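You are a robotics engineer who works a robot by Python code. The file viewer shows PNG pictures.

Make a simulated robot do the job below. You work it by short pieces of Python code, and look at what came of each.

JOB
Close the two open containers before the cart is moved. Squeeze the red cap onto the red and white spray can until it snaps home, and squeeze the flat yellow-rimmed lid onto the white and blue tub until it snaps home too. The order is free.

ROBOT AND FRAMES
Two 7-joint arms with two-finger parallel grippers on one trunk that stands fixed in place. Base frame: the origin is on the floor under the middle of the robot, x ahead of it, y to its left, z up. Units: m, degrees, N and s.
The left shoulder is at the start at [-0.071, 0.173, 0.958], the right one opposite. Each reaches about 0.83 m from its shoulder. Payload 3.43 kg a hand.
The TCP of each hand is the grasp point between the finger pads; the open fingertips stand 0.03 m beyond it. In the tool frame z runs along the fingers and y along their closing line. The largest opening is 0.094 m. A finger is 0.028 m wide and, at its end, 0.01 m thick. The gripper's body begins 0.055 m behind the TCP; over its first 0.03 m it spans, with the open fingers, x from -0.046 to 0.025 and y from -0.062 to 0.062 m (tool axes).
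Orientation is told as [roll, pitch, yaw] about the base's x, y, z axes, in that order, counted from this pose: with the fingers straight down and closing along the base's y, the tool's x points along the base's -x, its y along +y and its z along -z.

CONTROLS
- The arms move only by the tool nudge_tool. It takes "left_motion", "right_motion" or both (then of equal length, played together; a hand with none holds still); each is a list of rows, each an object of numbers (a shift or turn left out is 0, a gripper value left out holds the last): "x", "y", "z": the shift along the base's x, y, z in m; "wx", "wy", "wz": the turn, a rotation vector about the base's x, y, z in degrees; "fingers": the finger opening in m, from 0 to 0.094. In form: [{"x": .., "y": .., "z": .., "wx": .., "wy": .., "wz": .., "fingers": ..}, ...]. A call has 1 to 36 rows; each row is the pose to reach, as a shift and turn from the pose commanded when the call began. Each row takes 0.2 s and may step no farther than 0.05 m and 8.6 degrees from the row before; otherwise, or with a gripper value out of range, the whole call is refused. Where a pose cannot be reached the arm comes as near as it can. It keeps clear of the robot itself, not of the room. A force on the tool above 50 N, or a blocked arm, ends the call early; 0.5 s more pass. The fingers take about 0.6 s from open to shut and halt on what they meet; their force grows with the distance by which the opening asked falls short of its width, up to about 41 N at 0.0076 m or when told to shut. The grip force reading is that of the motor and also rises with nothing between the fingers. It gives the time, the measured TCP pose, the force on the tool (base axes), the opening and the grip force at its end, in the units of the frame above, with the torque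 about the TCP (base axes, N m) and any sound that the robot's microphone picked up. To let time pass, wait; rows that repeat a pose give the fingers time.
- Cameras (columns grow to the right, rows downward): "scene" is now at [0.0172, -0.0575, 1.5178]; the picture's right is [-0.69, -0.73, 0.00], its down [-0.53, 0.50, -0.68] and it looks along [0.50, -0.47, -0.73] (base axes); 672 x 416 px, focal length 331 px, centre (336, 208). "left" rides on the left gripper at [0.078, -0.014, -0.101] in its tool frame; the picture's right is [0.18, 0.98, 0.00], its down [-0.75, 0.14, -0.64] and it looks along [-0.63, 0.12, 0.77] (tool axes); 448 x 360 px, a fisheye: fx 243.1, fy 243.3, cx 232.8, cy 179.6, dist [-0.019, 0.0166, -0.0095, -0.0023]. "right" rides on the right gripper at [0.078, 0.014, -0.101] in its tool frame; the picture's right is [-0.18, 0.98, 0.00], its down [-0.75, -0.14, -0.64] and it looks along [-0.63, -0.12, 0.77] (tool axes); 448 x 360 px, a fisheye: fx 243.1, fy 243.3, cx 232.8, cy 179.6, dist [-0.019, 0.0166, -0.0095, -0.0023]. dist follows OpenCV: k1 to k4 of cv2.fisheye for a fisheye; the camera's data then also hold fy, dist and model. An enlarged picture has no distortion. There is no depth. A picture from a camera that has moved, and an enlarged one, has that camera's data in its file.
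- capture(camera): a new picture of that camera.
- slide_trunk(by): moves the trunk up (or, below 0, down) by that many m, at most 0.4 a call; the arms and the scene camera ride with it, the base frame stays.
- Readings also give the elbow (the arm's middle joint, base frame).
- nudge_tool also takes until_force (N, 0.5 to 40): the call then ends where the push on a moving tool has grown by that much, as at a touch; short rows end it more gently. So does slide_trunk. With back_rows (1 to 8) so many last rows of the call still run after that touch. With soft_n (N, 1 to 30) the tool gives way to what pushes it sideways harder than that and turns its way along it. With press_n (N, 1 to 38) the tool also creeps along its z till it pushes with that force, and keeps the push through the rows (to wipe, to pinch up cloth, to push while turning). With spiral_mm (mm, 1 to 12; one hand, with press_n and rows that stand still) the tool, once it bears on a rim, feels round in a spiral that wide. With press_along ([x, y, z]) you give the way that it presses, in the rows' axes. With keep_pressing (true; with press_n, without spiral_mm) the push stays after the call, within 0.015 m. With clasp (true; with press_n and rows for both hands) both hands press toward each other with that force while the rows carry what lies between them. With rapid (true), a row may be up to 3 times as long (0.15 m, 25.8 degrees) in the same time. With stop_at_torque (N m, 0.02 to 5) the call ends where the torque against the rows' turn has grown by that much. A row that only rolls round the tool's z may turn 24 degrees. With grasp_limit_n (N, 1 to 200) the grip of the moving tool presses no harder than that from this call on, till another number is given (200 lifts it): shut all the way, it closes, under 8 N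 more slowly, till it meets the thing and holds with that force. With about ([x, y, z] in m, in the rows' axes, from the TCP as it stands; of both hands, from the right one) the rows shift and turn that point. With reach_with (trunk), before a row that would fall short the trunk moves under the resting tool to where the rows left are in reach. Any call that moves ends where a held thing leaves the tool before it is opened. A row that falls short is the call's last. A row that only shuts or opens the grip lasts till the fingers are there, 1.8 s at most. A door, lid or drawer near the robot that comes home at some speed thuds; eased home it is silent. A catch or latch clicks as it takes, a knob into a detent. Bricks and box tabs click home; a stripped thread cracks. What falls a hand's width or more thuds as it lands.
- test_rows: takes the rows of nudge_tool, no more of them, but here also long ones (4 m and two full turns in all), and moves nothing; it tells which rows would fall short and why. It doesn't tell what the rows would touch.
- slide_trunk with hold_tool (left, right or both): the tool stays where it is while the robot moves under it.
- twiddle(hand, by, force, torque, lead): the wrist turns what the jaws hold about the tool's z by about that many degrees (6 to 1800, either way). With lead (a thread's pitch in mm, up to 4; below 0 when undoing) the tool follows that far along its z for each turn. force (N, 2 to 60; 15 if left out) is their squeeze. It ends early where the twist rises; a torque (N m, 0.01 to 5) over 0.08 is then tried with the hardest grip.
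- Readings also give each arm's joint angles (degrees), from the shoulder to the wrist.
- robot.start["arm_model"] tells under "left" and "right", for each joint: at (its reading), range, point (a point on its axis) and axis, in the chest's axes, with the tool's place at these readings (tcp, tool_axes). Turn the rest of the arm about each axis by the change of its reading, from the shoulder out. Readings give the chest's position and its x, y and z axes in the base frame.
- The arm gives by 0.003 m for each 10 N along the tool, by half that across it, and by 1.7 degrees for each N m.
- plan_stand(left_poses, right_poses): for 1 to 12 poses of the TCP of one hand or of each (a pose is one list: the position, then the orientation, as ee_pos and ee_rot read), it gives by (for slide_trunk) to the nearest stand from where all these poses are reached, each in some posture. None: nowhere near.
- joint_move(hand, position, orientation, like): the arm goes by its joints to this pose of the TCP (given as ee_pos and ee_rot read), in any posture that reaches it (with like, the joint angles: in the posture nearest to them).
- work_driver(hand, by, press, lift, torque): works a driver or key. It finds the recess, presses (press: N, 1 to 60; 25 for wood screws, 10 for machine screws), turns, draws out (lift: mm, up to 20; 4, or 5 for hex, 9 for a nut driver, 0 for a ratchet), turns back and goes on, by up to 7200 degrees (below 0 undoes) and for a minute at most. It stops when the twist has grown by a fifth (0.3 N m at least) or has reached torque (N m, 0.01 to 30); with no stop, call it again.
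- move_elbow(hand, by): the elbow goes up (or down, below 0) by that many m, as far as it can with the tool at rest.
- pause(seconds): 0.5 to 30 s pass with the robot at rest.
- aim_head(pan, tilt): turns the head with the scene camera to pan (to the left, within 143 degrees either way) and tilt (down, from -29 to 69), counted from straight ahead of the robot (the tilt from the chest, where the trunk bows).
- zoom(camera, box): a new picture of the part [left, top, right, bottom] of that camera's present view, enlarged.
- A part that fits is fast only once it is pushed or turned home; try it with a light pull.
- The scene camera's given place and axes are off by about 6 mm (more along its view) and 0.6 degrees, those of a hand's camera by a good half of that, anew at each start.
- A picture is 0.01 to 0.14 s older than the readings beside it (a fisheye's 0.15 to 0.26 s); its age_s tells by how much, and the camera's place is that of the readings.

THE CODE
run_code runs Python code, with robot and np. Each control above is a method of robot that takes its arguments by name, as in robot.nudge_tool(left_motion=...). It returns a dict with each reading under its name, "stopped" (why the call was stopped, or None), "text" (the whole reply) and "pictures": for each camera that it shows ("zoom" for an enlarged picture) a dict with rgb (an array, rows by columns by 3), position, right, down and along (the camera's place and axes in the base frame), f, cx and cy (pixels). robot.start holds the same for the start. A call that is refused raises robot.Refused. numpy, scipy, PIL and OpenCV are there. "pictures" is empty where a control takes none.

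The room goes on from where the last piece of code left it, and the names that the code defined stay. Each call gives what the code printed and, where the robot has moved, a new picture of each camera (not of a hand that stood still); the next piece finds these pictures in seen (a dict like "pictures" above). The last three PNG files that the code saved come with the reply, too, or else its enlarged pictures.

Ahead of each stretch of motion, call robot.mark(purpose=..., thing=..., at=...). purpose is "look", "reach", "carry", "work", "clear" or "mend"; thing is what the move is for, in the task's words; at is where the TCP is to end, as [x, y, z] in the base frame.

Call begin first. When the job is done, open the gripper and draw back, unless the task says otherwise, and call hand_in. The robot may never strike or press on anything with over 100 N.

Request:
begin()

```text
The code runs in /workdir/runs/start0.
time_s: 0.0
left_ee_pos: [0.2905, -0.0584, 1.068]
left_ee_rot: [0.0, 0.0, 0.0]
left_ft_force: [-0.6, 0.1, 0.1]
left_torque: [0.02, -0.02, -0.01]
left_finger_gap: 0.0941
left_grasp_force: 0.0
left_joint angles: [-49.5, 23.4, -1.2, 75.8, -20.1, 89.4, 48.4]
left_elbow: [0.0817, 0.155, 1.2425]
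right_ee_pos: [0.262, -0.408, 1.1169]
right_ee_rot: [0.0, 0.1, -0.1]
right_ft_force: [0.3, -0.3, -0.2]
right_torque: [0.0, 0.0, 0.03]
right_finger_gap: 0.0942
right_grasp_force: 0.0
right_joint angles: [21.9, -3.4, 5.1, 71.2, -15.7, 96.3, -22.5]
right_elbow: [-0.0028, -0.2899, 1.2563]
trunk travel left (down, up): [-0.237, 0.099]
chest position: [-0.1009, -0.0004, 0.9635]
chest axes: [[0.9855, 0.0002, -0.1697], [-0.0002, 1.0, 0.0], [0.1697, 0.0, 0.9855]]
head pan, tilt: [-43.4, 47.0]
at 0 s; pictures: scene, right, left
```

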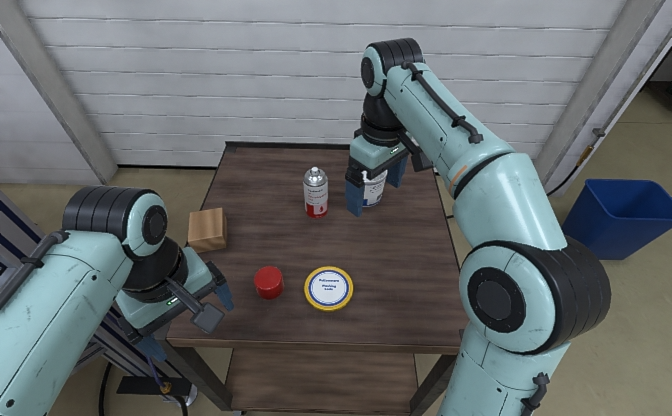

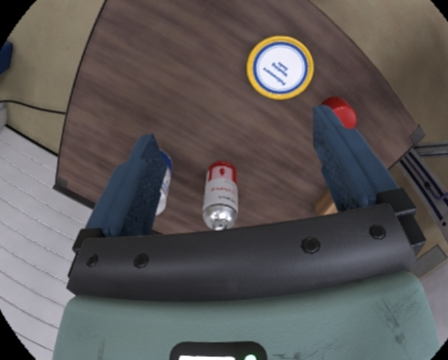

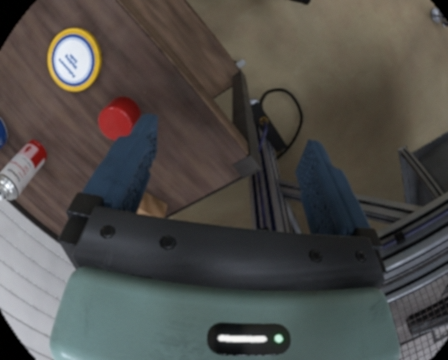

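```python
import json
print(robot.start.keys())
for k,p in robot.start['pictures'].items():
    print(k,{a:(b if a!='rgb' else b.shape) for a,b in p.items()})
print(robot.start['arm_model'])
z1=robot.zoom(camera='scene',box=[285,150,405,230])
z2=robot.zoom(camera='scene',box=[240,245,365,325])
z3=robot.zoom(camera='right',box=[130,130,270,250])
print(z1['text'])
for z in (z1,z2,z3):
    print({a:(b if a!='rgb' else b.shape) for a,b in z['pictures']['zoom'].items()})
```

```text
dict_keys(['stopped', 'text', 'time_s', 'left_ee_pos', 'left_ee_rot', 'left_ft_force', 'left_torque', 'left_finger_gap', 'left_grasp_force', 'left_joint angles', 'left_elbow', 'right_ee_pos', 'right_ee_rot', 'right_ft_force', 'right_torque', 'right_finger_gap', 'right_grasp_force', 'right_joint angles', 'right_elbow', 'trunk travel left (down, up)', 'chest position', 'chest axes', 'head pan, tilt', 'pictures', 'arm_model'])
scene {'position': array([ 0.0172, -0.0575,  1.5178]), 'right': array([-0.6875, -0.7262,  0.    ]), 'down': array([-0.5309,  0.5026, -0.6824]), 'along': array([ 0.4955, -0.4691, -0.731 ]), 'f': 331.1, 'cx': 336.0, 'cy': 208.0, 'age_s': 0.048, 'rgb': (416, 672, 3)}
right {'position': array([ 0.1866, -0.3927,  1.2155]), 'right': array([0.1823, 0.9833, 0.0015]), 'down': array([ 0.7536, -0.1407,  0.6421]), 'along': array([ 0.6315, -0.1159, -0.7666]), 'f': 243.1, 'cx': 232.8, 'cy': 179.6, 'fy': 243.3, 'dist': array([-0.019 ,  0.0166, -0.0095, -0.0023]), 'model': 'fisheye', 'age_s': 0.182, 'rgb': (360, 448, 3)}
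left {'position': array([ 0.214 , -0.0746,  1.1677]), 'right': array([-0.1848,  0.9827,  0.0016]), 'down': array([0.7531, 0.1406, 0.6428]), 'along': array([ 0.6314,  0.12  , -0.7661]), 'f': 243.1, 'cx': 232.8, 'cy': 179.6, 'fy': 243.3, 'dist': array([-0.019 ,  0.0166, -0.0095, -0.0023]), 'model': 'fisheye', 'age_s': 0.212, 'rgb': (360, 448, 3)}
{'left': {'at': [-49.49, 23.39, -1.22, 75.81, -20.09, 89.4, 48.35], 'range': [[-129.0, 129.0], [-84.0, 118.0], [-147.0, 147.0], [2.0, 147.0], [-164.0, 164.0], [-115.0, 115.0], [-172.0, 172.0]], 'point': [[0.03, 0.1192, -0.1485], [0.03, 0.1734, 0.0], [0.0549, 0.1765, 0.0934], [0.1349, 0.1559, 0.3064], [0.2009, 0.0926, 0.3506], [0.3339, -0.0586, 0.3714], [0.3457, -0.0586, 0.3024]], 'axis': [[0.0, 0.3429, 0.9394], [0.7603, 0.6102, -0.2227], [-0.2578, -0.0312, -0.9657], [0.7474, 0.6269, -0.2198], [-0.6568, 0.7471, -0.1027], [0.7363, 0.6647, 0.1268], [-0.1698, 0.0001, 0.9855]], 'slides': [False, False, False, False, False, False, False], 'tcp': [0.3687, -0.0586, 0.1694], 'tool_axes': [[-0.9855, -0.0002, -0.1698], [-0.0002, 1.0, -0.0001], [0.1698, -0.0001, -0.9855]]}, 'right': {'at': [21.9, -3.43, 5.08, 71.18, -15.71, 96.31, -22.47], 'range': [[-129.0, 129.0], [-84.0, 118.0], [-147.0, 147.0], [2.0, 147.0], [-164.0, 164.0], [-115.0, 115.0], [-172.0, 172.0]], 'point': [[0.03, -0.1192, -0.1485], [0.03, -0.1734, 0.0], [0.0246, -0.2045, 0.0914], [0.046, -0.2874, 0.3033], [0.1176, -0.331, 0.3607], [0.297, -0.4078, 0.4142], [0.3089, -0.4078, 0.3452]], 'axis': [[0.0, 0.3429, -0.9394], [0.373, 0.8716, 0.3182], [-0.0556, -0.3213, 0.9454], [0.2895, 0.9009, 0.3232], [0.8866, -0.3797, 0.2643], [0.3765, 0.9242, 0.0651], [0.1699, 0.0002, -0.9855]], 'slides': [False, False, False, False, False, False, False], 'tcp': [0.3319, -0.4078, 0.2121], 'tool_axes':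 [[-0.9855, -0.0003, -0.1699], [-0.0003, 1.0, 0.0001], [0.1699, 0.0002, -0.9855]]}}
5.20 times; it has an f, cx and cy of its own
{'position': array([ 0.0172, -0.0575,  1.5178]), 'right': array([-0.6875, -0.7262,  0.    ]), 'down': array([-0.5309,  0.5026, -0.6824]), 'along': array([ 0.4955, -0.4691, -0.731 ]), 'f': 1721.8, 'cx': 289.2, 'cy': 301.6, 'age_s': 0.048, 'rgb': (416, 672, 3)}
{'position': array([ 0.0172, -0.0575,  1.5178]), 'right': array([-0.6875, -0.7262,  0.    ]), 'down': array([-0.5309,  0.5026, -0.6824]), 'along': array([ 0.4955, -0.4691, -0.731 ]), 'f': 1721.8, 'cx': 510.2, 'cy': -192.4, 'age_s': 0.048, 'rgb': (416, 672, 3)}
{'position': array([ 0.1866, -0.3927,  1.2155]), 'right': array([0.1823, 0.9833, 0.0015]), 'down': array([ 0.7536, -0.1407,  0.6421]), 'along': array([ 0.6315, -0.1159, -0.7666]), 'f': 715.6, 'cx': 333.9, 'cy': 188.7, 'age_s': 0.182, 'rgb': (448, 448, 3)}
at 0 s; pictures: 002_zoom.png, 003_zoom.png, 004_zoom.png
```

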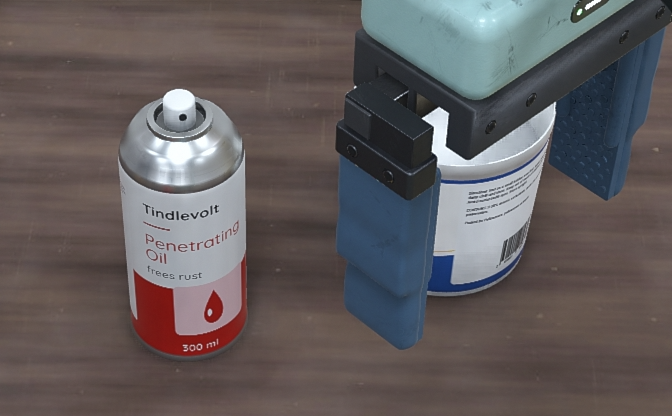

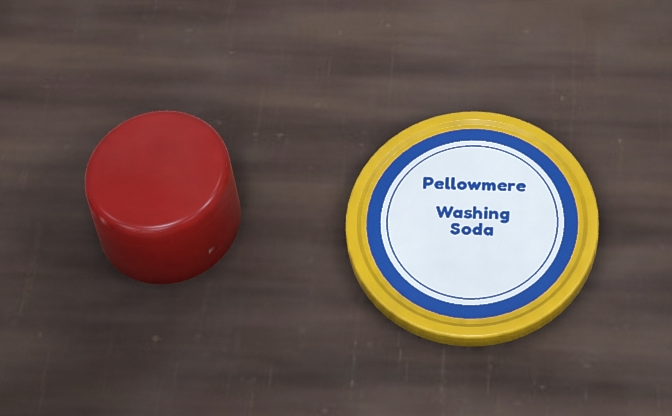

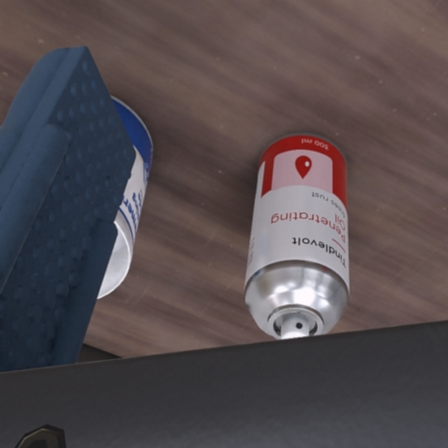

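```python
import cv2
from PIL import Image
def Z(cam,box):
    return robot.zoom(camera=cam,box=box)['pictures']['zoom']
def ray(p,u,v):
    if p.get('model')=='fisheye':
        K=np.array([[p['f'],0,p['cx']],[0,p['fy'],p['cy']],[0,0,1]])
        x,y=cv2.fisheye.undistortPoints(np.array([[[u,v]]],float),K,np.array(p['dist']))[0,0]
    else:
        x=(u-p['cx'])/p['f'];y=(v-p['cy'])/p['f']
    d=p['along']+x*p['right']+y*p['down']
    return np.array(p['position']),d/np.linalg.norm(d)
def proj(p,X):
    X=np.atleast_2d(X)-p['position']
    c=np.stack([X@p['right'],X@p['down'],X@p['along']],1)
    if p.get('model')=='fisheye':
        K=np.array([[p['f'],0,p['cx']],[0,p['fy'],p['cy']],[0,0,1]])
        return cv2.fisheye.distortPoints((c[:,:2]/c[:,2:])[None],K,np.array(p['dist']))[0]
    return np.stack([p['cx']+p['f']*c[:,0]/c[:,2],p['cy']+p['f']*c[:,1]/c[:,2]],1)
def atz(p,u,v,z):
    o,d=ray(p,u,v);return o+d*(z-o[2])/d[2]
def tri(obs):
    A=np.zeros((3,3));b=np.zeros(3);R=[]
    for p,u,v in obs:
        o,d=ray(p,u,v);M=np.eye(3)-np.outer(d,d);A+=M;b+=M@o;R.append((o,M))
    X=np.linalg.solve(A,b)
    return X,[np.linalg.norm(M@(X-o)) for o,M in R]
np.set_printoptions(precision=4,suppress=True)
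s_can=z1['pictures']['zoom'];s_lc=z2['pictures']['zoom'];r_can=z3['pictures']['zoom']
r_lc=Z('right',[240,25,365,140])
l_lc=Z('left',[35,20,160,145])
l_can=Z('left',[0,110,90,210])
for z in (r_lc,l_lc,l_can):
    print({a:(b if a!='rgb' else b.shape) for a,b in z.items()})
```

```text
{'position': array([ 0.1866, -0.3927,  1.2155]), 'right': array([0.1823, 0.9833, 0.0015]), 'down': array([ 0.7536, -0.1407,  0.6421]), 'along': array([ 0.6315, -0.1159, -0.7666]), 'f': 638.3, 'cx': -19.2, 'cy': 549.1, 'age_s': 0.182, 'rgb': (448, 448, 3)}
{'position': array([ 0.214 , -0.0746,  1.1677]), 'right': array([-0.1848,  0.9827,  0.0016]), 'down': array([0.7531, 0.1406, 0.6428]), 'along': array([ 0.6314,  0.12  , -0.7661]), 'f': 410.3, 'cx': 575.6, 'cy': 486.2, 'age_s': 0.212, 'rgb': (448, 448, 3)}
{'position': array([ 0.214 , -0.0746,  1.1677]), 'right': array([-0.1848,  0.9827,  0.0016]), 'down': array([0.7531, 0.1406, 0.6428]), 'along': array([ 0.6314,  0.12  , -0.7661]), 'f': 515.1, 'cx': 794.0, 'cy': 292.8, 'age_s': 0.212, 'rgb': (448, 448, 3)}
at 0 s; pictures: 005_zoom.png, 006_zoom.png, 007_zoom.png
```

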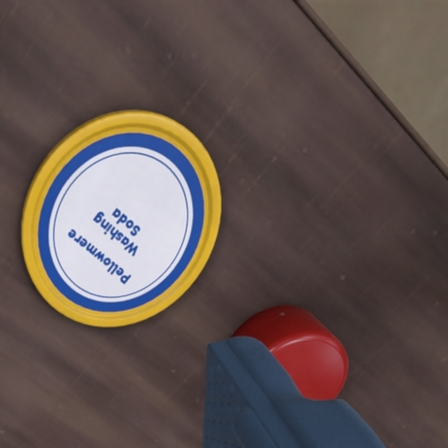

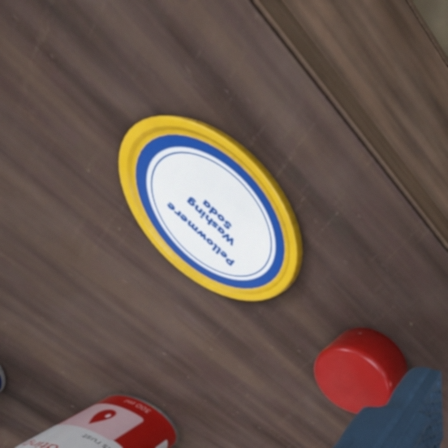

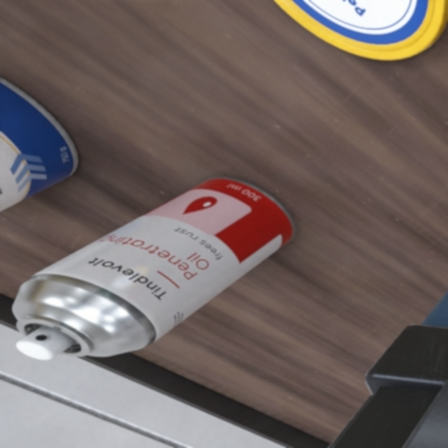

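```python
from scipy.optimize import least_squares
from scipy import ndimage as ndi
def hsv(p): return cv2.cvtColor(np.ascontiguousarray(p['rgb']),cv2.COLOR_RGB2HSV).astype(int)
def outer(mask,near=None):
    m=mask.astype(np.uint8)
    cs,_=cv2.findContours(m,cv2.RETR_EXTERNAL,cv2.CHAIN_APPROX_NONE)
    if near is None: c=max(cs,key=cv2.contourArea)
    else: c=max(cs,key=lambda c:cv2.pointPolygonTest(c,near,True))
    return c[:,0,:].astype(float)
def blue(p):
    h=hsv(p);return (h[...,0]>100)&(h[...,0]<125)&(h[...,1]>130)&(h[...,2]>110)
def yellow(p):
    h=hsv(p);return (h[...,0]>17)&(h[...,0]<35)&(h[...,1]>120)&(h[...,2]>110)
def backp(p,pts,z): return np.array([atz(p,u,v,z) for u,v in pts])
def circ(P):
    A=np.c_[2*P[:,:2],np.ones(len(P))];b=(P[:,:2]**2).sum(1)
    s=np.linalg.lstsq(A,b,rcond=None)[0];r=np.sqrt(s[2]+s[0]**2+s[1]**2)
    return s[:2],r,np.std(np.linalg.norm(P[:,:2]-s[:2],axis=1))
obs=[]
for p,n in ((s_lc,(472,222)),(r_lc,(120,220)),(l_lc,(210,212))):
    c=outer(blue(p),n)
    for z in (0.84,0.86,0.88,0.90):
        print(z,circ(backp(p,c[::3],z)), circ(backp(p,outer(yellow(p),n)[::3],z)))
    cc=circ(backp(p,c[::3],0.86))[0]
    obs.append((p,*proj(p,[*cc,0.86])[0]))
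print(tri(obs))
for i,j in((0,1),(0,2),(1,2)): print(i,j,tri([obs[i],obs[j]]))
print('nozzle hole',tri([(s_can,182.5,117.5),(r_can,298.5,325.5),(l_can,41,337)]))
print('drop',tri([(s_can,213,312),(r_can,304,161),(l_can,207,203)]))
print('captop',tri([(s_lc,156,168),(l_lc,352,381)]))
```

```text
0.84 (array([ 0.3081, -0.3097]), np.float64(0.04594452094254619), np.float64(0.0001691902929176543)) (array([ 0.3074, -0.3092]), np.float64(0.05636134682587308), np.float64(0.0006005655369273089))
0.86 (array([ 0.2995, -0.3022]), np.float64(0.04458882542934068), np.float64(0.0001641979561540745)) (array([ 0.2988, -0.3018]), np.float64(0.05469827964305029), np.float64(0.0005828445119368291))
0.88 (array([ 0.291 , -0.2948]), np.float64(0.043233129916134115), np.float64(0.00015920561939049548)) (array([ 0.2903, -0.2944]), np.float64(0.053035212460226334), np.float64(0.0005651234869463532))
0.9 (array([ 0.2824, -0.2874]), np.float64(0.041877434402929875), np.float64(0.00015421328262692127)) (array([ 0.2817, -0.2869]), np.float64(0.051372145277405294), np.float64(0.0005474024619558709))
0.84 (array([ 0.2878, -0.3346]), np.float64(0.04349454612946299), np.float64(0.00015279575515186208)) (array([ 0.2877, -0.3346]), np.float64(0.05317460538718081), np.float64(0.00019683983186715077))
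0.86 (array([ 0.2824, -0.3377]), np.float64(0.04117792582962343), np.float64(0.00014465749921834146)) (array([ 0.2823, -0.3377]), np.float64(0.050342402703443506), np.float64(0.00018635568636157708))
0.88 (array([ 0.2771, -0.3408]), np.float64(0.038861305529786484), np.float64(0.00013651924328482201)) (array([ 0.2769, -0.3408]), np.float64(0.04751020001970562), np.float64(0.00017587154085600313))
0.9 (array([ 0.2717, -0.3439]), np.float64(0.036544685229945244), np.float64(0.00012838098735129885)) (array([ 0.2716, -0.3439]), np.float64(0.04467799733596536), np.float64(0.0001653873953504277))
0.84 (array([ 0.2976, -0.3064]), np.float64(0.04198129602447074), np.float64(0.00026796569417728987)) (array([ 0.2978, -0.3059]), np.float64(0.052828357942527014), np.float64(0.0006224478219394859))
0.86 (array([ 0.2925, -0.2923]), np.float64(0.03941911744501023), np.float64(0.00025161136435261096)) (array([ 0.2927, -0.2917]), np.float64(0.04960416765003119), np.float64(0.0005844589405272474))
0.88 (array([ 0.2874, -0.2781]), np.float64(0.03685693886554863), np.float64(0.00023525703452793314)) (array([ 0.2876, -0.2776]), np.float64(0.04637997735753963), np.float64(0.0005464700591150151))
0.9 (array([ 0.2823, -0.264 ]), np.float64(0.03429476028608774), np.float64(0.00021890270470326104)) (array([ 0.2825, -0.2635]), np.float64(0.043155787065044936), np.float64(0.0005084811777027754))
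(array([ 0.3068, -0.325 ,  0.8114]), [np.float64(0.013942832578068274), np.float64(0.011798244429866591), np.float64(0.0023827477292944436)])
0 1 (array([ 0.31  , -0.325 ,  0.8047]), [np.float64(0.012736693681259152), np.float64(0.012736693681259292)])
0 2 (array([ 0.2996, -0.3036,  0.8489]), [np.float64(0.004741915504510287), np.float64(0.0047419155045101665)])
1 2 (array([ 0.3015, -0.3292,  0.8064]), [np.float64(0.004495817170161976), np.float64(0.004495817170162074)])
nozzle hole (array([ 0.5171, -0.4727,  0.9478]), [np.float64(0.012906907140302404), np.float64(0.007695122870738207), np.float64(0.006650865167718474)])
drop (array([ 0.4906, -0.4657,  0.8289]), [np.float64(0.01446204255447184), np.float64(0.011087930041348561), np.float64(0.004390743580623106)])
captop (array([ 0.3789, -0.2074,  0.8998]), [np.float64(0.008681776595802968), np.float64(0.008681776595802992)])
at 0 s; pictures: none, as the robot has not moved
```

```python
from scipy.spatial.transform import Rotation as Rot
R0=np.diag([-1.,1,-1])
def Rtool(rpy): return Rot.from_euler('xyz',rpy,degrees=True).as_matrix()@R0
def draw(p,pts,name,col=(0,255,0),scale=1.5,lines=None):
    im=cv2.resize(np.ascontiguousarray(p['rgb']),None,fx=scale,fy=scale,interpolation=cv2.INTER_CUBIC)
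    if pts is not None and len(pts):
        for u,v in proj(p,np.array(pts)):
            if abs(u)<5000 and abs(v)<5000: cv2.circle(im,(int(round((u+.5)*scale-.5)),int(round((v+.5)*scale-.5))),2,col,-1)
    for L in (lines or []):
        q=((proj(p,np.array(L))+.5)*scale-.5)
        cv2.polylines(im,[(q*16).round().astype(np.int32)],False,col,1,cv2.LINE_AA,4)
    Image.fromarray(im).save(name)
def tips(r,h):
    R=Rtool(r[h+'_ee_rot']);t=np.array(r[h+'_ee_pos']);g=r[h+'_finger_gap']/2
    return [t+R@np.array([x,s*y,0.03]) for s in(-1,1) for y in (g,g+.01) for x in(-.014,.014)]
st=robot.start
s_rf=Z('scene',[330,150,420,225]);s_lf=Z('scene',[115,270,255,370])
draw(s_rf,tips(st,'right'),'a.png');draw(s_lf,tips(st,'left'),'b.png');draw(st['pictures']['right'],tips(st,'right'),'c.png',scale=2)
```

```text
at 0 s; pictures: a.png, b.png, c.png
```

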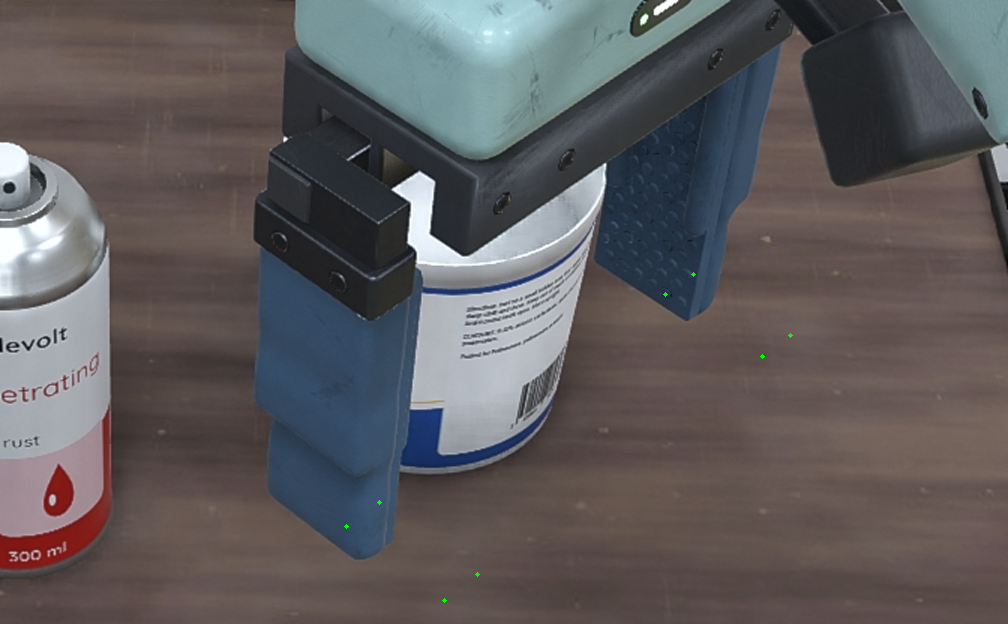

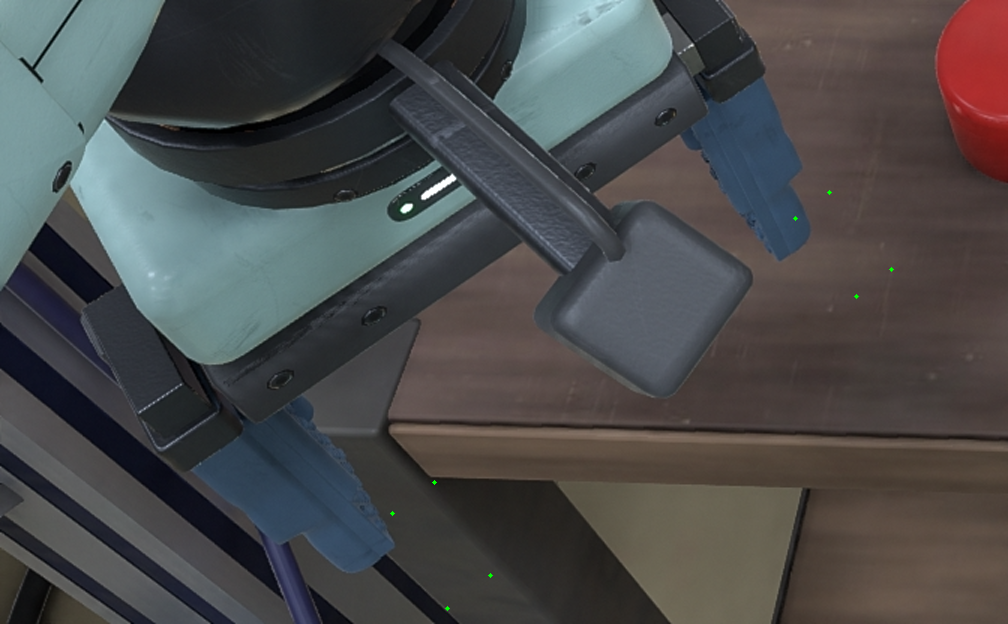

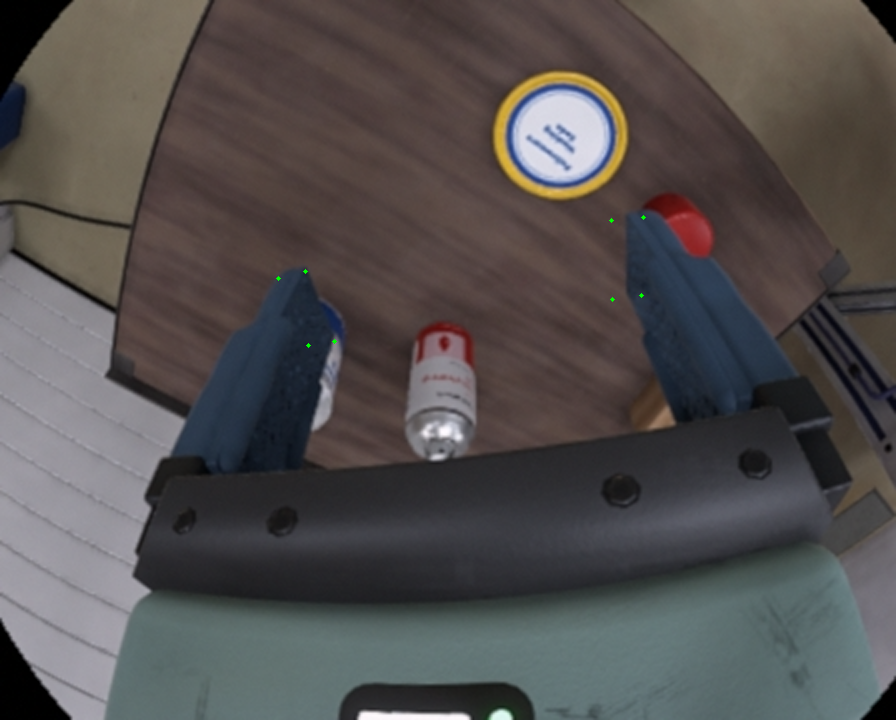

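```python
s_lid=Z('scene',[295,262,365,316])
l_lid=Z('left',[42,24,108,96])
s_all=Z('scene',[150,125,480,365])
```

```text
at 0 s; pictures: 010_zoom.png, 011_zoom.png, 012_zoom.png
```

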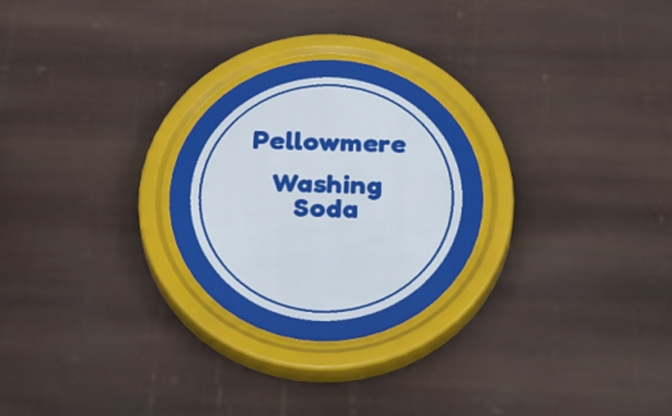

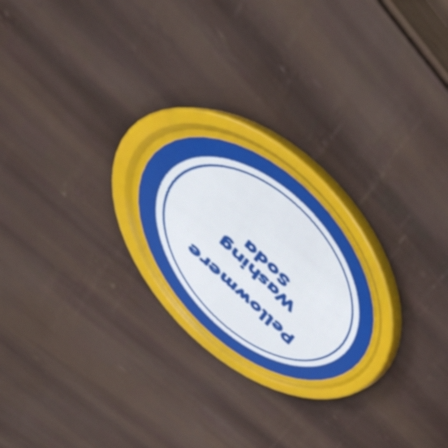

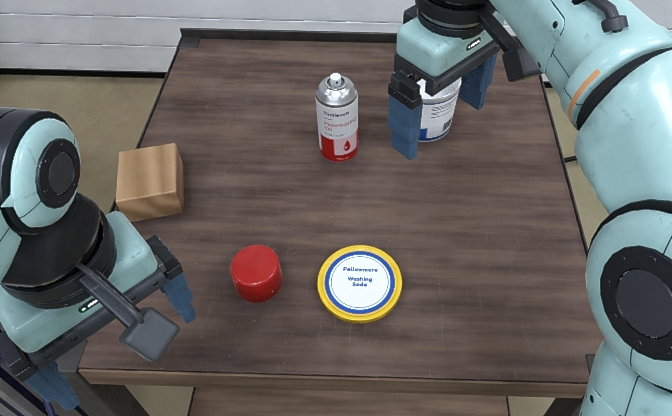

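```python
rf1=Z('right',[70,120,200,280]);rf2=Z('right',[280,95,420,265])
lf1=Z('left',[60,100,200,260]);lf2=Z('left',[270,125,400,275])
def mont(ims,name,cols=2):
    ims=[np.ascontiguousarray(i) for i in ims]
    h=max(i.shape[0] for i in ims);w=max(i.shape[1] for i in ims)
    rows=(len(ims)+cols-1)//cols
    M=np.zeros((rows*h,cols*w,3),np.uint8)
    for k,i in enumerate(ims): M[(k//cols)*h:(k//cols)*h+i.shape[0],(k%cols)*w:(k%cols)*w+i.shape[1]]=i
    Image.fromarray(M).save(name)
def gam(i,g=0.6): return (255*(i/255.)**g).astype(np.uint8)
mont([gam(p['rgb']) for p in (rf1,rf2)],'a.png');mont([gam(p['rgb']) for p in (lf1,lf2)],'b.png')
```

```text
at 0 s; pictures: a.png, b.png
```

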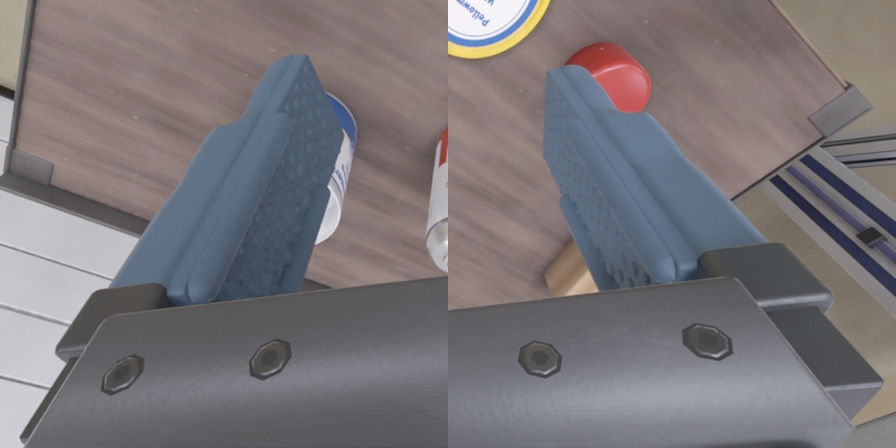

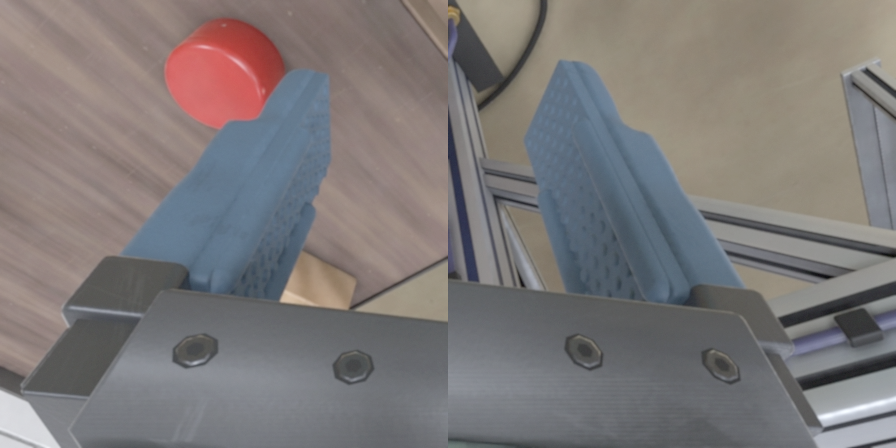

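```python
def corr(p,d):
    # d: 3 shift, 3 rotvec in the camera's own axes
    B=np.stack([p['right'],p['down'],p['along']],1)
    U,_,Vt=np.linalg.svd(B);B=U@Vt
    Bn=B@Rot.from_rotvec(d[3:]).as_matrix()
    q=dict(p);q['position']=p['position']+B@d[:3];q['right'],q['down'],q['along']=Bn.T
    return q
def u15(u,v): return ((u+.5)/1.5-.5,(v+.5)/1.5-.5)
# (cam, pic, hand, name, uv)
G=[('right',rf1,'right','t-n',(306,55)),('right',rf1,'right','t-f',(342,134)),('right',rf1,'right','s-2',(122,374)),('right',rf1,'right','s-1',(270,359)),
('right',rf2,'right','t+n',(99,71)),('right',rf2,'right','t+f',(95,153)),('right',rf2,'right','s+1',(92,359)),('right',rf2,'right','s+2',(259,342)),
('left',lf1,'left','t-n',(329,76)),('left',lf1,'left','t-f',(330,161)),('left',lf1,'left','s-2',(195,350)),('left',lf1,'left','s-1',(353,367)),
('left',lf2,'left','t+n',(112,60)),('left',lf2,'left','t+f',(77,139)),('left',lf2,'left','s+1',(136,351)),('left',lf2,'left','s+2',(272,365)),
('scene',s_rf,'right','t-n',u15(690,320)),('scene',s_rf,'right','t-f',u15(595,260)),
('scene',s_rf,'right','s+2',u15(502,203)),('scene',s_rf,'right','s+1',u15(566,159)),('scene',s_rf,'right','s-1',u15(715,58)),('scene',s_rf,'right','s-2',u15(773,19)),
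('scene',s_lf,'left','t-n',u15(780,261)),('scene',s_lf,'left','t+n',u15(394,547)),
('scene',s_lf,'left','s+2',u15(280,380)),('scene',s_lf,'left','s+1',u15(374,315)),('scene',s_lf,'left','s-1',u15(586,171)),('scene',s_lf,'left','s-2',u15(665,117))]
def gp(name,g):
    s=1 if name[1]=='+' else -1
    if name[0]=='t': return np.array([g[0]*(1 if name[2]=='n' else -1),s*g[1],g[2]])
    return np.array([g[3],s*(g[4] if name[2]=='1' else g[5]),g[6]])
g0=np.array([.014,.047,.03,.025,.027,.05,-.062]);gs=np.array([.001,.0005,.001,.002,.01,.01,.01])
PT={'nozzle':[('scene',s_can,(182.5,117.5)),('right',r_can,(298.5,325.5)),('left',l_can,(41,337))],
    'drop':[('scene',s_can,(209.5,312.5)),('right',r_can,(307,164)),('left',l_can,(207,206))]}
rings=[('scene',s_lc,outer(blue(s_lc),(472,222))[::12]),('right',r_lc,outer(blue(r_lc),(120,220))[::12]),('left',l_lid,outer(blue(l_lid),(256,258))[::12])]
cams=['scene','right','left']
def unpack(x):
    D={c:x[6*i:6*i+6] for i,c in enumerate(cams)};g=x[18:25];lid=x[25:29];P={k:x[29+3*i:32+3*i] for i,k in enumerate(PT)}
    return D,g,lid,P
def rays(p,uv):
    uv=np.atleast_2d(np.array(uv,float))
    if p.get('model')=='fisheye':
        K=np.array([[p['f'],0,p['cx']],[0,p['fy'],p['cy']],[0,0,1]])
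        xy=cv2.fisheye.undistortPoints(uv[None],K,np.array(p['dist']))[0]
    else: xy=(uv-[p['cx'],p['cy']])/p['f']
    d=p['along']+xy[:,:1]*p['right']+xy[:,1:]*p['down']
    return d/np.linalg.norm(d,axis=1,keepdims=True)
def backp(p,uv,z):
    d=rays(p,uv);o=p['position'];return o+d*((z-o[2])/d[:,2:])
def res(x):
    D,g,lid,P=unpack(x);r=[]
    for c in cams:
        k=1 if c=='scene' else .6
        r+=list(D[c]/(k*np.array([.006,.006,.009,.0105,.0105,.0105])))
    r+=list((g-g0)/gs)
    for c,p,h,n,uv in G:
        X=np.array(st[h+'_ee_pos'])+Rtool(st[h+'_ee_rot'])@gp(n,g)
        r+=list((proj(corr(p,D[c]),X)[0]-uv)/(2.5 if c=='scene' else 1.5))
    for k in PT:
        for c,p,uv in PT[k]: r+=list((proj(corr(p,D[c]),P[k])[0]-uv)/1.2)
    for c,p,uv in rings:
        Q=backp(corr(p,D[c]),uv,lid[2]);r+=list((np.linalg.norm(Q[:,:2]-lid[:2],axis=1)-lid[3])/.001)
    return np.array(r)
x0=np.r_[np.zeros(18),g0,.3,-.32,.8,.048,.5,-.47,.95,.49,-.46,.83]
sol=least_squares(res,x0,x_scale=.01);D,g,lid,P=unpack(sol.x)
print(sol.cost,D,g,lid,P,sep='\n');print(sol.fun[25:25+56+12].round(1))
print(np.sqrt(np.diag(np.linalg.inv(sol.jac.T@sol.jac))))
```

```text
16.070973622733888
{'scene': array([ 0.0095,  0.0045,  0.0047, -0.0064,  0.0126, -0.0086]), 'right': array([-0.0026,  0.    ,  0.0058, -0.0058,  0.0003,  0.0002]), 'left': array([ 0.0027, -0.0009, -0.002 ,  0.0036, -0.0038,  0.0041])}
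[ 0.0133  0.0477  0.0297  0.0233  0.0217  0.0395 -0.0633]
[ 0.3027 -0.3327  0.8016  0.0477]
{'nozzle': array([ 0.505 , -0.4742,  0.9493]), 'drop': array([ 0.4822, -0.4678,  0.8304])}
[-0.  -0.5  0.5  0.3  0.  -0.  -0.2 -0.2 -0.3  0.3 -0.3  0.6  0.1  0.1
  0.1 -0.1 -0.5 -0.7  0.5 -0.9  0.3  0.1  0.  -0.3 -0.   0.2 -0.2  0.2
 -0.3  0.2  0.2  0.3 -0.4 -0.4  0.7 -0.3 -0.3 -0.3 -0.1 -0.1  0.   0.
  0.   0.1 -0.5  0.1  0.1 -0.6  0.1 -0.   0.   0.4 -0.   0.3  0.5  0.
  0.4 -0.3  0.3 -0.2  0.2  0.1 -0.5 -0.8  0.1 -0.   0.1 -1.4]
[0.0016 0.0017 0.0011 0.0027 0.0027 0.0016 0.0003 0.0008 0.0011 0.0033
 0.0024 0.0019 0.0003 0.0008 0.0012 0.0035 0.002  0.0017 0.0002 0.0003
 0.0009 0.0006 0.0002 0.0003 0.0012 0.0012 0.0006 0.0019 0.0001 0.0019
 0.0013 0.0021 0.0021 0.0015 0.0027]
at 0 s; pictures: none, as the robot has not moved
```

```python
def C(p,c): return corr(p,D[c])
S_lc,S_can,S_all,S_lid,S_rf,S_lf=[C(p,'scene') for p in (s_lc,s_can,s_all,s_lid,s_rf,s_lf)]
R_lc,R_can,RF1,RF2=[C(p,'right') for p in (r_lc,r_can,rf1,rf2)]
L_lc,L_can,L_lid,LF1=[C(p,'left') for p in (l_lc,l_can,l_lid,lf1)]
def ring(c,r,z,n=72):
    a=np.linspace(0,2*np.pi,n+1);return np.c_[c[0]+r*np.cos(a),c[1]+r*np.sin(a),np.full(n+1,z)]
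def sil(p,uv,c,prof):
    # signed distance of rays from a body of revolution; prof: list of (z,r)
    zs=np.concatenate([np.linspace(prof[i][0],prof[i+1][0],25) for i in range(len(prof)-1)])
    rs=np.concatenate([np.linspace(prof[i][1],prof[i+1][1],25) for i in range(len(prof)-1)])
    d=rays(p,uv);o=p['position']
    t=(zs[None]-o[2])/d[:,2:];X=o[0]+t*d[:,:1];Y=o[1]+t*d[:,1:2]
    return (np.hypot(X-c[0],Y-c[1])-rs[None]).min(1)
ob=[(p,outer(yellow(p),n)[::5]) for p,n in ((S_lid,(326,205)),(R_lc,(120,220)),(L_lid,(256,255)))]
f=lambda x:np.concatenate([sil(p,uv,x[:2],[(x[3],x[2]),(x[4],x[2])]) for p,uv in ob])
s=least_squares(f,[.3027,-.3327,.059,.79,.802],x_scale=.01);print('lid',s.x,s.fun.std())
def red(p):
    h=hsv(p);return ((h[...,0]<6)|(h[...,0]>172))&(h[...,1]>135)&(h[...,2]>50)
ob=[(S_lc,outer(red(S_lc),(160,200))[::3])]
c=outer(red(LF1),(220,70));ob.append((LF1,c[(c[:,0]<215)|(c[:,1]<65)][::2]))
c=outer(red(R_lc),(300,340));ob.append((R_lc,c[(c[:,1]<325)|((c[:,0]>330)&(c[:,1]<385))][::2]))
s=least_squares(f,[.39,-.24,.03,.79,.84],x_scale=.01,loss='soft_l1',f_scale=.0005);print('cap',s.x,s.fun.std())
s_c=Z('scene',[295,160,400,225]);S_c=C(s_c,'scene')
Image.fromarray(cv2.resize(s_c['rgb'],None,fx=2,fy=2,interpolation=cv2.INTER_CUBIC)).save('a.png')
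for uv in [(79,369),(300,375),(586,383),(183,39),(540,78),(587,255)]: print(uv,backp(S_all,uv,.79))
print('edge L',backp(L_lc,[(251,0),(447,257)],.79),'edge R',backp(R_lc,[(295,0),(447,184)],.79))
```

```text
lid [ 0.3026 -0.3328  0.0578  0.7987  0.8026] 0.00031026917423343417
cap [ 0.4017 -0.2336  0.0316  0.793   0.8357] 0.0002535323099689589
(79, 369) [[0.4567 0.0008 0.79  ]]
(300, 375) [[ 0.2627 -0.1948  0.79  ]]
(586, 383) [[ 0.012  -0.4469  0.79  ]]
(183, 39) [[ 0.9579 -0.4473  0.79  ]]
(540, 78) [[ 0.3908 -0.8861  0.79  ]]
(587, 255) [[ 0.1122 -0.6085  0.79  ]]
edge L [[ 0.1807 -0.2767  0.79  ]
 [ 0.3001 -0.1628  0.79  ]] edge R [[ 0.2155 -0.2399  0.79  ]
 [ 0.3164 -0.1421  0.79  ]]
at 0 s; pictures: a.png
```

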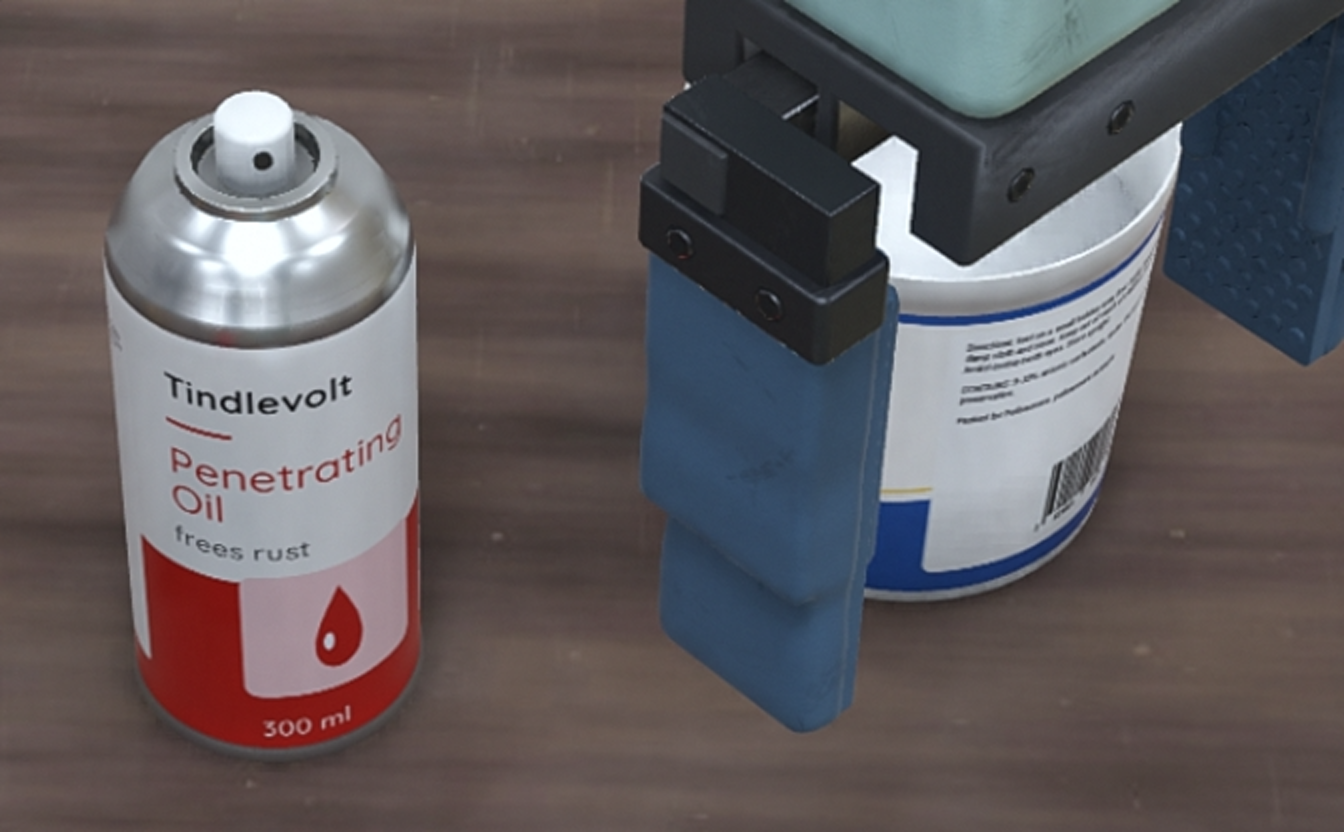

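```python
h2=lambda L:(np.array(L,float)+.5)/2-.5
top=[(S_c,h2([(890,281),(950,284),(1020,276),(1080,257),(1130,227),(1165,191),(1180,155)])),(R_can,[(133,250),(125,280),(100,298)]),(RF1,[(339,215),(333,233),(317,244)])]
bot=[(S_c,h2([(870,598),(920,602),(980,594),(1040,567),(1080,532),(1100,495)])),(R_can,[(112,96),(135,113),(150,135)]),(L_can,[(2,78),(45,105),(72,135),(78,160)])]
def rr(p,uv,c,r,z): return np.linalg.norm(backp(p,uv,z)[:,:2]-c,axis=1)-r
f=lambda x:np.concatenate([rr(p,uv,x[:2],x[2],x[3]) for p,uv in top]+[rr(p,uv,x[:2],x[4],.792) for p,uv in bot])
s=least_squares(f,[.41,-.62,.055,.9,.05],x_scale=.01);print('tub',s.x,s.fun.std());tub=s.x
top=[(S_c,h2([(107,270),(130,305),(180,336),(260,349),(330,338),(385,305),(413,262)])),(R_can,[(247,283),(270,264),(298,260),(325,266),(345,285)]),(L_can,[(45,273),(90,279),(130,300),(155,330)])]
bot=[(S_c,h2([(145,690),(190,733),(270,750),(350,735),(405,693)])),(R_can,[(266,150),(285,138),(305,135),(330,143),(344,160)]),(L_can,[(215,179),(250,186),(280,207),(291,230)])]
f=lambda x:np.concatenate([rr(p,uv,x[:2],x[2],x[3]) for p,uv in top]+[rr(p,uv,x[:2],x[2],x[4]) for p,uv in bot])
s=least_squares(f,[.51,-.48,.033,.92,.795],x_scale=.01);print('can',s.x,s.fun.std());can=s.x
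print('nozzle top',tri([(S_c,*h2([254,117])),(L_can,35,347)]))
draw(S_c,None,'a.png',scale=2,lines=[ring(tub,tub[2],tub[3]),ring(tub,tub[4],.792),ring(can,can[2],can[3]),ring(can,can[2],can[4])])
for uv in [(119,152),(176,143),(177,191),(116,201)]: print(backp(S_all,uv,.86))
print(backp(S_all,[(184,211),(131,221)],.79))
```

```text
tub [ 0.4622 -0.6305  0.0559  0.8988  0.0491] 0.0008770752660715095
can [ 0.5124 -0.4785  0.0315  0.9189  0.7964] 0.0007722433488485834
nozzle top (array([ 0.5128, -0.4795,  0.952 ]), [np.float64(0.0008954668432148615), np.float64(0.0008954668432146495)])
[[ 0.6866 -0.1927  0.86  ]]
[[ 0.6449 -0.2651  0.86  ]]
[[ 0.5618 -0.2177  0.86  ]]
[[ 0.6041 -0.1462  0.86  ]]
[[ 0.5797 -0.2218  0.79  ]
 [ 0.6176 -0.1538  0.79  ]]
at 0 s; pictures: a.png
```

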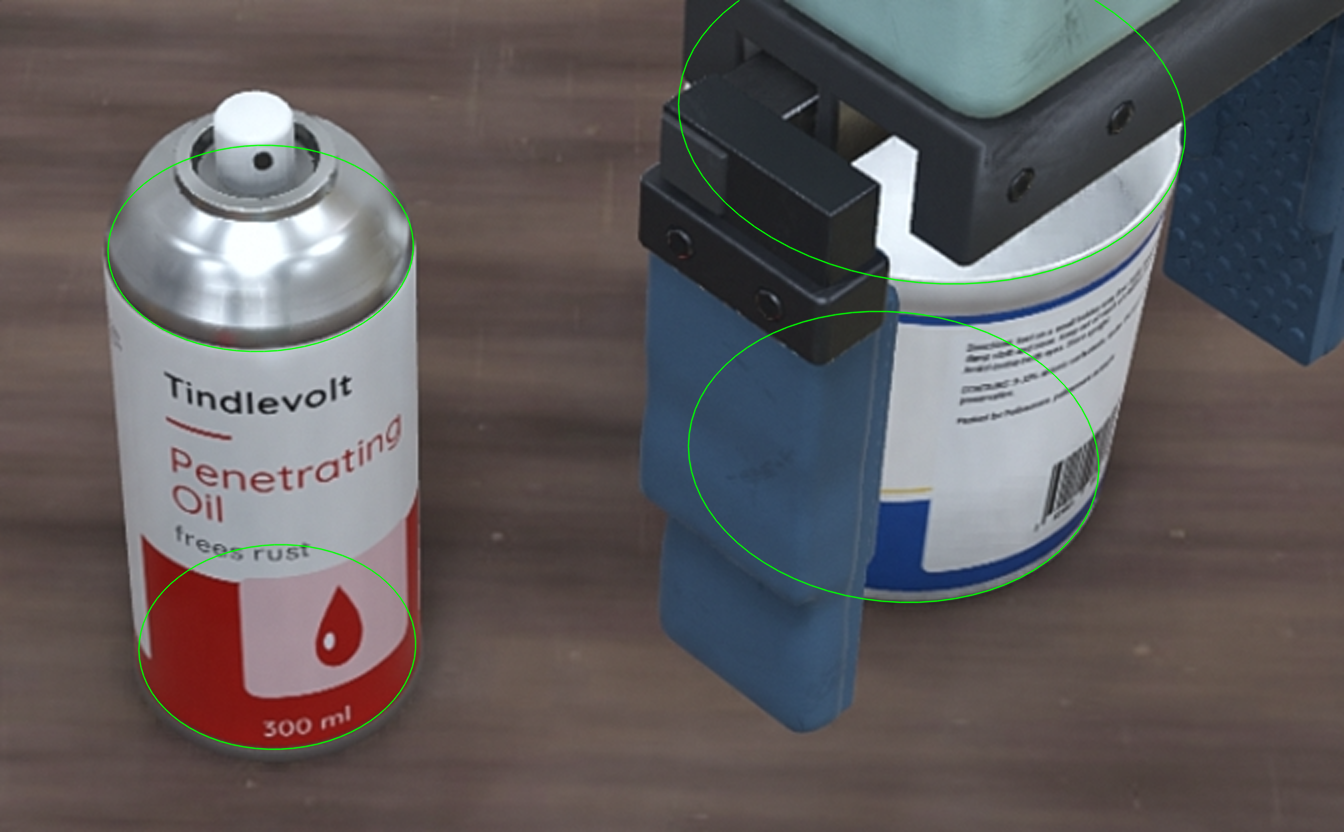

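```python
def rpy(R): return Rot.from_matrix(R@R0.T).as_euler('xyz',degrees=True)
def frame(az,down,roll=0):
    # tool z at azimuth az, pointing 'down' degrees below level; roll 0: fingers close level, camera below/behind
    a,dn=np.radians([az,down]);z=np.array([np.cos(a)*np.cos(dn),np.sin(a)*np.cos(dn),-np.sin(dn)])
    y=np.array([-np.sin(a),np.cos(a),0]);x=np.cross(y,z)
    return np.stack([x,y,z],1)@Rot.from_euler('z',roll,degrees=True).as_matrix()
def pose(p,R): return [float(v) for v in (*p,*rpy(R))]
def ps(**k):
    try:
        r=robot.plan_stand(**k);return r['text']
    except robot.Refused as e: return 'REF '+str(e)
T=np.array([.462,-.6305,.91])
for dn in (20,35,60,90):
    R=frame(-56,dn,0);u=np.array([np.cos(np.radians(-56)),np.sin(np.radians(-56)),0])
    p=T-u*.05-R[:,2]*.03
    print('left clasp',dn,p,ps(left_poses=[pose(p,R)]))
n=np.array([.709,-.705,0]);e=np.array([-.705,-.709,0]);E0=np.array([.2136,-.2442,.797])
for t in (-.08,0,.1):
  for az in (0,-45,-80):
    for roll in (90,-90):
        R=frame(az,10,roll);p=E0+e*t-n*.02-R[:,2]*.03
        print('right pinch',t,az,roll,p,ps(right_poses=[pose(p,R)]))
```

```text
left clasp 20 [ 0.4183 -0.5657  0.9203] by: None
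left clasp 35 [ 0.4203 -0.5687  0.9272] by: None
left clasp 60 [ 0.4257 -0.5766  0.936 ] by: None
left clasp 90 [ 0.434 -0.589  0.94 ] by: None
right pinch -0.08 0 90 [ 0.2263 -0.1734  0.8022] by: None
right pinch -0.08 0 -90 [ 0.2263 -0.1734  0.8022] by: None
right pinch -0.08 -45 90 [ 0.2349 -0.1525  0.8022] by: None
right pinch -0.08 -45 -90 [ 0.2349 -0.1525  0.8022] by: None
right pinch -0.08 -80 90 [ 0.2507 -0.1443  0.8022] by: -0.1
right pinch -0.08 -80 -90 [ 0.2507 -0.1443  0.8022] by: 0.0
right pinch 0 0 90 [ 0.1699 -0.2301  0.8022] by: None
right pinch 0 0 -90 [ 0.1699 -0.2301  0.8022] by: None
right pinch 0 -45 90 [ 0.1785 -0.2092  0.8022] by: None
right pinch 0 -45 -90 [ 0.1785 -0.2092  0.8022] by: None
right pinch 0 -80 90 [ 0.1943 -0.201   0.8022] by: 0.0
right pinch 0 -80 -90 [ 0.1943 -0.201   0.8022] by: 0.0
right pinch 0.1 0 90 [ 0.0994 -0.301   0.8022] by: None
right pinch 0.1 0 -90 [ 0.0994 -0.301   0.8022] by: None
right pinch 0.1 -45 90 [ 0.108  -0.2801  0.8022] by: None
right pinch 0.1 -45 -90 [ 0.108  -0.2801  0.8022] by: None
right pinch 0.1 -80 90 [ 0.1238 -0.2719  0.8022] by: None
right pinch 0.1 -80 -90 [ 0.1238 -0.2719  0.8022] by: None
at 0 s; pictures: scene
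```

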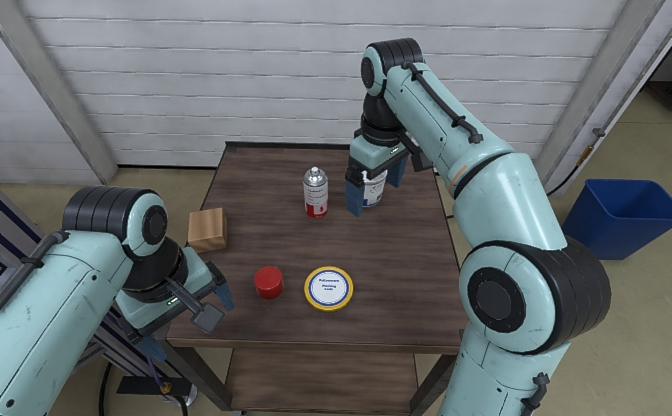

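```python
import time
AM=st['arm_model']
def fk(h,q,rd=None):
    rd=rd or st;m=AM[h];R=np.eye(3);t=np.zeros(3);pts=[]
    for i in range(7):
        p=np.array(m['point'][i]);a=np.array(m['axis'][i]);a=a/np.linalg.norm(a)
        pts.append(R@p+t)
        Ri=Rot.from_rotvec(a*np.radians(q[i]-m['at'][i])).as_matrix()
        t=R@(p-Ri@p)+t;R=R@Ri
    Cc=np.array(rd['chest axes']).T;c=np.array(rd['chest position'])
    return Cc@(R@np.array(m['tcp'])+t)+c,Cc@R@np.array(m['tool_axes']).T,np.array(pts)@Cc.T+c
print(fk('right',st['right_joint angles']))
def ik(h,p,R,q0,w=1e-5,rd=None):
    rg=np.array(AM[h]['range'],float);q0=np.clip(q0,rg[:,0]+.1,rg[:,1]-.1)
    def f(q):
        a,b,_=fk(h,q,rd);return np.r_[a-p,.2*Rot.from_matrix(b@R.T).as_rotvec(),w*(q-q0)]
    s=least_squares(f,q0,bounds=(rg[:,0],rg[:,1]),max_nfev=40);return s.x,np.linalg.norm(s.fun[:6])
t0=time.time()
for t in (-.06,0,.06,.2,.28):
  for dn in (5,15):
    out=[]
    for az in ((-50,-60,-70,-80,-90) if t<.1 else (-15,0,15)):
        o=[]
        for roll in (90,-90):
            R=frame(az,dn,roll);p=E0+e*t-n*.025-R[:,2]*.03
            o.append(ps(right_poses=[pose(p,R)])[4:])
        out.append((az,o))
    print(t,dn,out,round(time.time()-t0))
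```

```text
(array([ 0.2624, -0.408 ,  1.1159]), array([[-1.    , -0.0016, -0.0002],
       [-0.0016,  1.    ,  0.0007],
       [ 0.0002,  0.0006, -1.    ]]), array([[-0.0965, -0.1196,  0.8121],
       [-0.0713, -0.1738,  0.9584],
       [-0.0611, -0.2049,  1.0494],
       [-0.0039, -0.2878,  1.2545],
       [ 0.0765, -0.3314,  1.2989],
       [ 0.2624, -0.4081,  1.321 ],
       [ 0.2624, -0.408 ,  1.251 ]]))
-0.06 5 [(-50, ['0.0', '0.0']), (-60, ['0.0', '0.0']), (-70, ['0.0', '0.0']), (-80, ['0.0', '0.0']), (-90, ['0.0', '0.0'])] 1
-0.06 15 [(-50, ['0.0', '0.0']), (-60, ['0.0', '0.0']), (-70, ['0.0', '0.0']), (-80, ['0.0', '0.0']), (-90, ['0.0', '0.0'])] 2
0 5 [(-50, ['None', 'None']), (-60, ['0.0', '0.0']), (-70, ['0.0', '0.0']), (-80, ['0.0', '0.0']), (-90, ['0.0', '0.0'])] 4
0 15 [(-50, ['None', 'None']), (-60, ['None', 'None']), (-70, ['0.0', '0.0']), (-80, ['0.0', '0.0']), (-90, ['0.0', '0.0'])] 5
0.06 5 [(-50, ['None', 'None']), (-60, ['None', 'None']), (-70, ['None', 'None']), (-80, ['0.0', '0.0']), (-90, ['0.0', '0.0'])] 6
0.06 15 [(-50, ['None', 'None']), (-60, ['None', 'None']), (-70, ['None', 'None']), (-80, ['0.0', '0.0']), (-90, ['0.0', '0.0'])] 8
0.2 5 [(-15, ['None', 'None']), (0, ['0.0', '0.0']), (15, ['0.0', '0.0'])] 8
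0.2 15 [(-15, ['None', 'None']), (0, ['-0.2', '-0.2']), (15, ['0.0', '0.0'])] 9
0.28 5 [(-15, ['0.0', '0.0']), (0, ['0.0', '0.0']), (15, ['0.0', '0.0'])] 10
0.28 15 [(-15, ['0.0', '0.0']), (0, ['0.0', '0.0']), (15, ['0.0', '0.0'])] 11
at 0 s; pictures: scene
```

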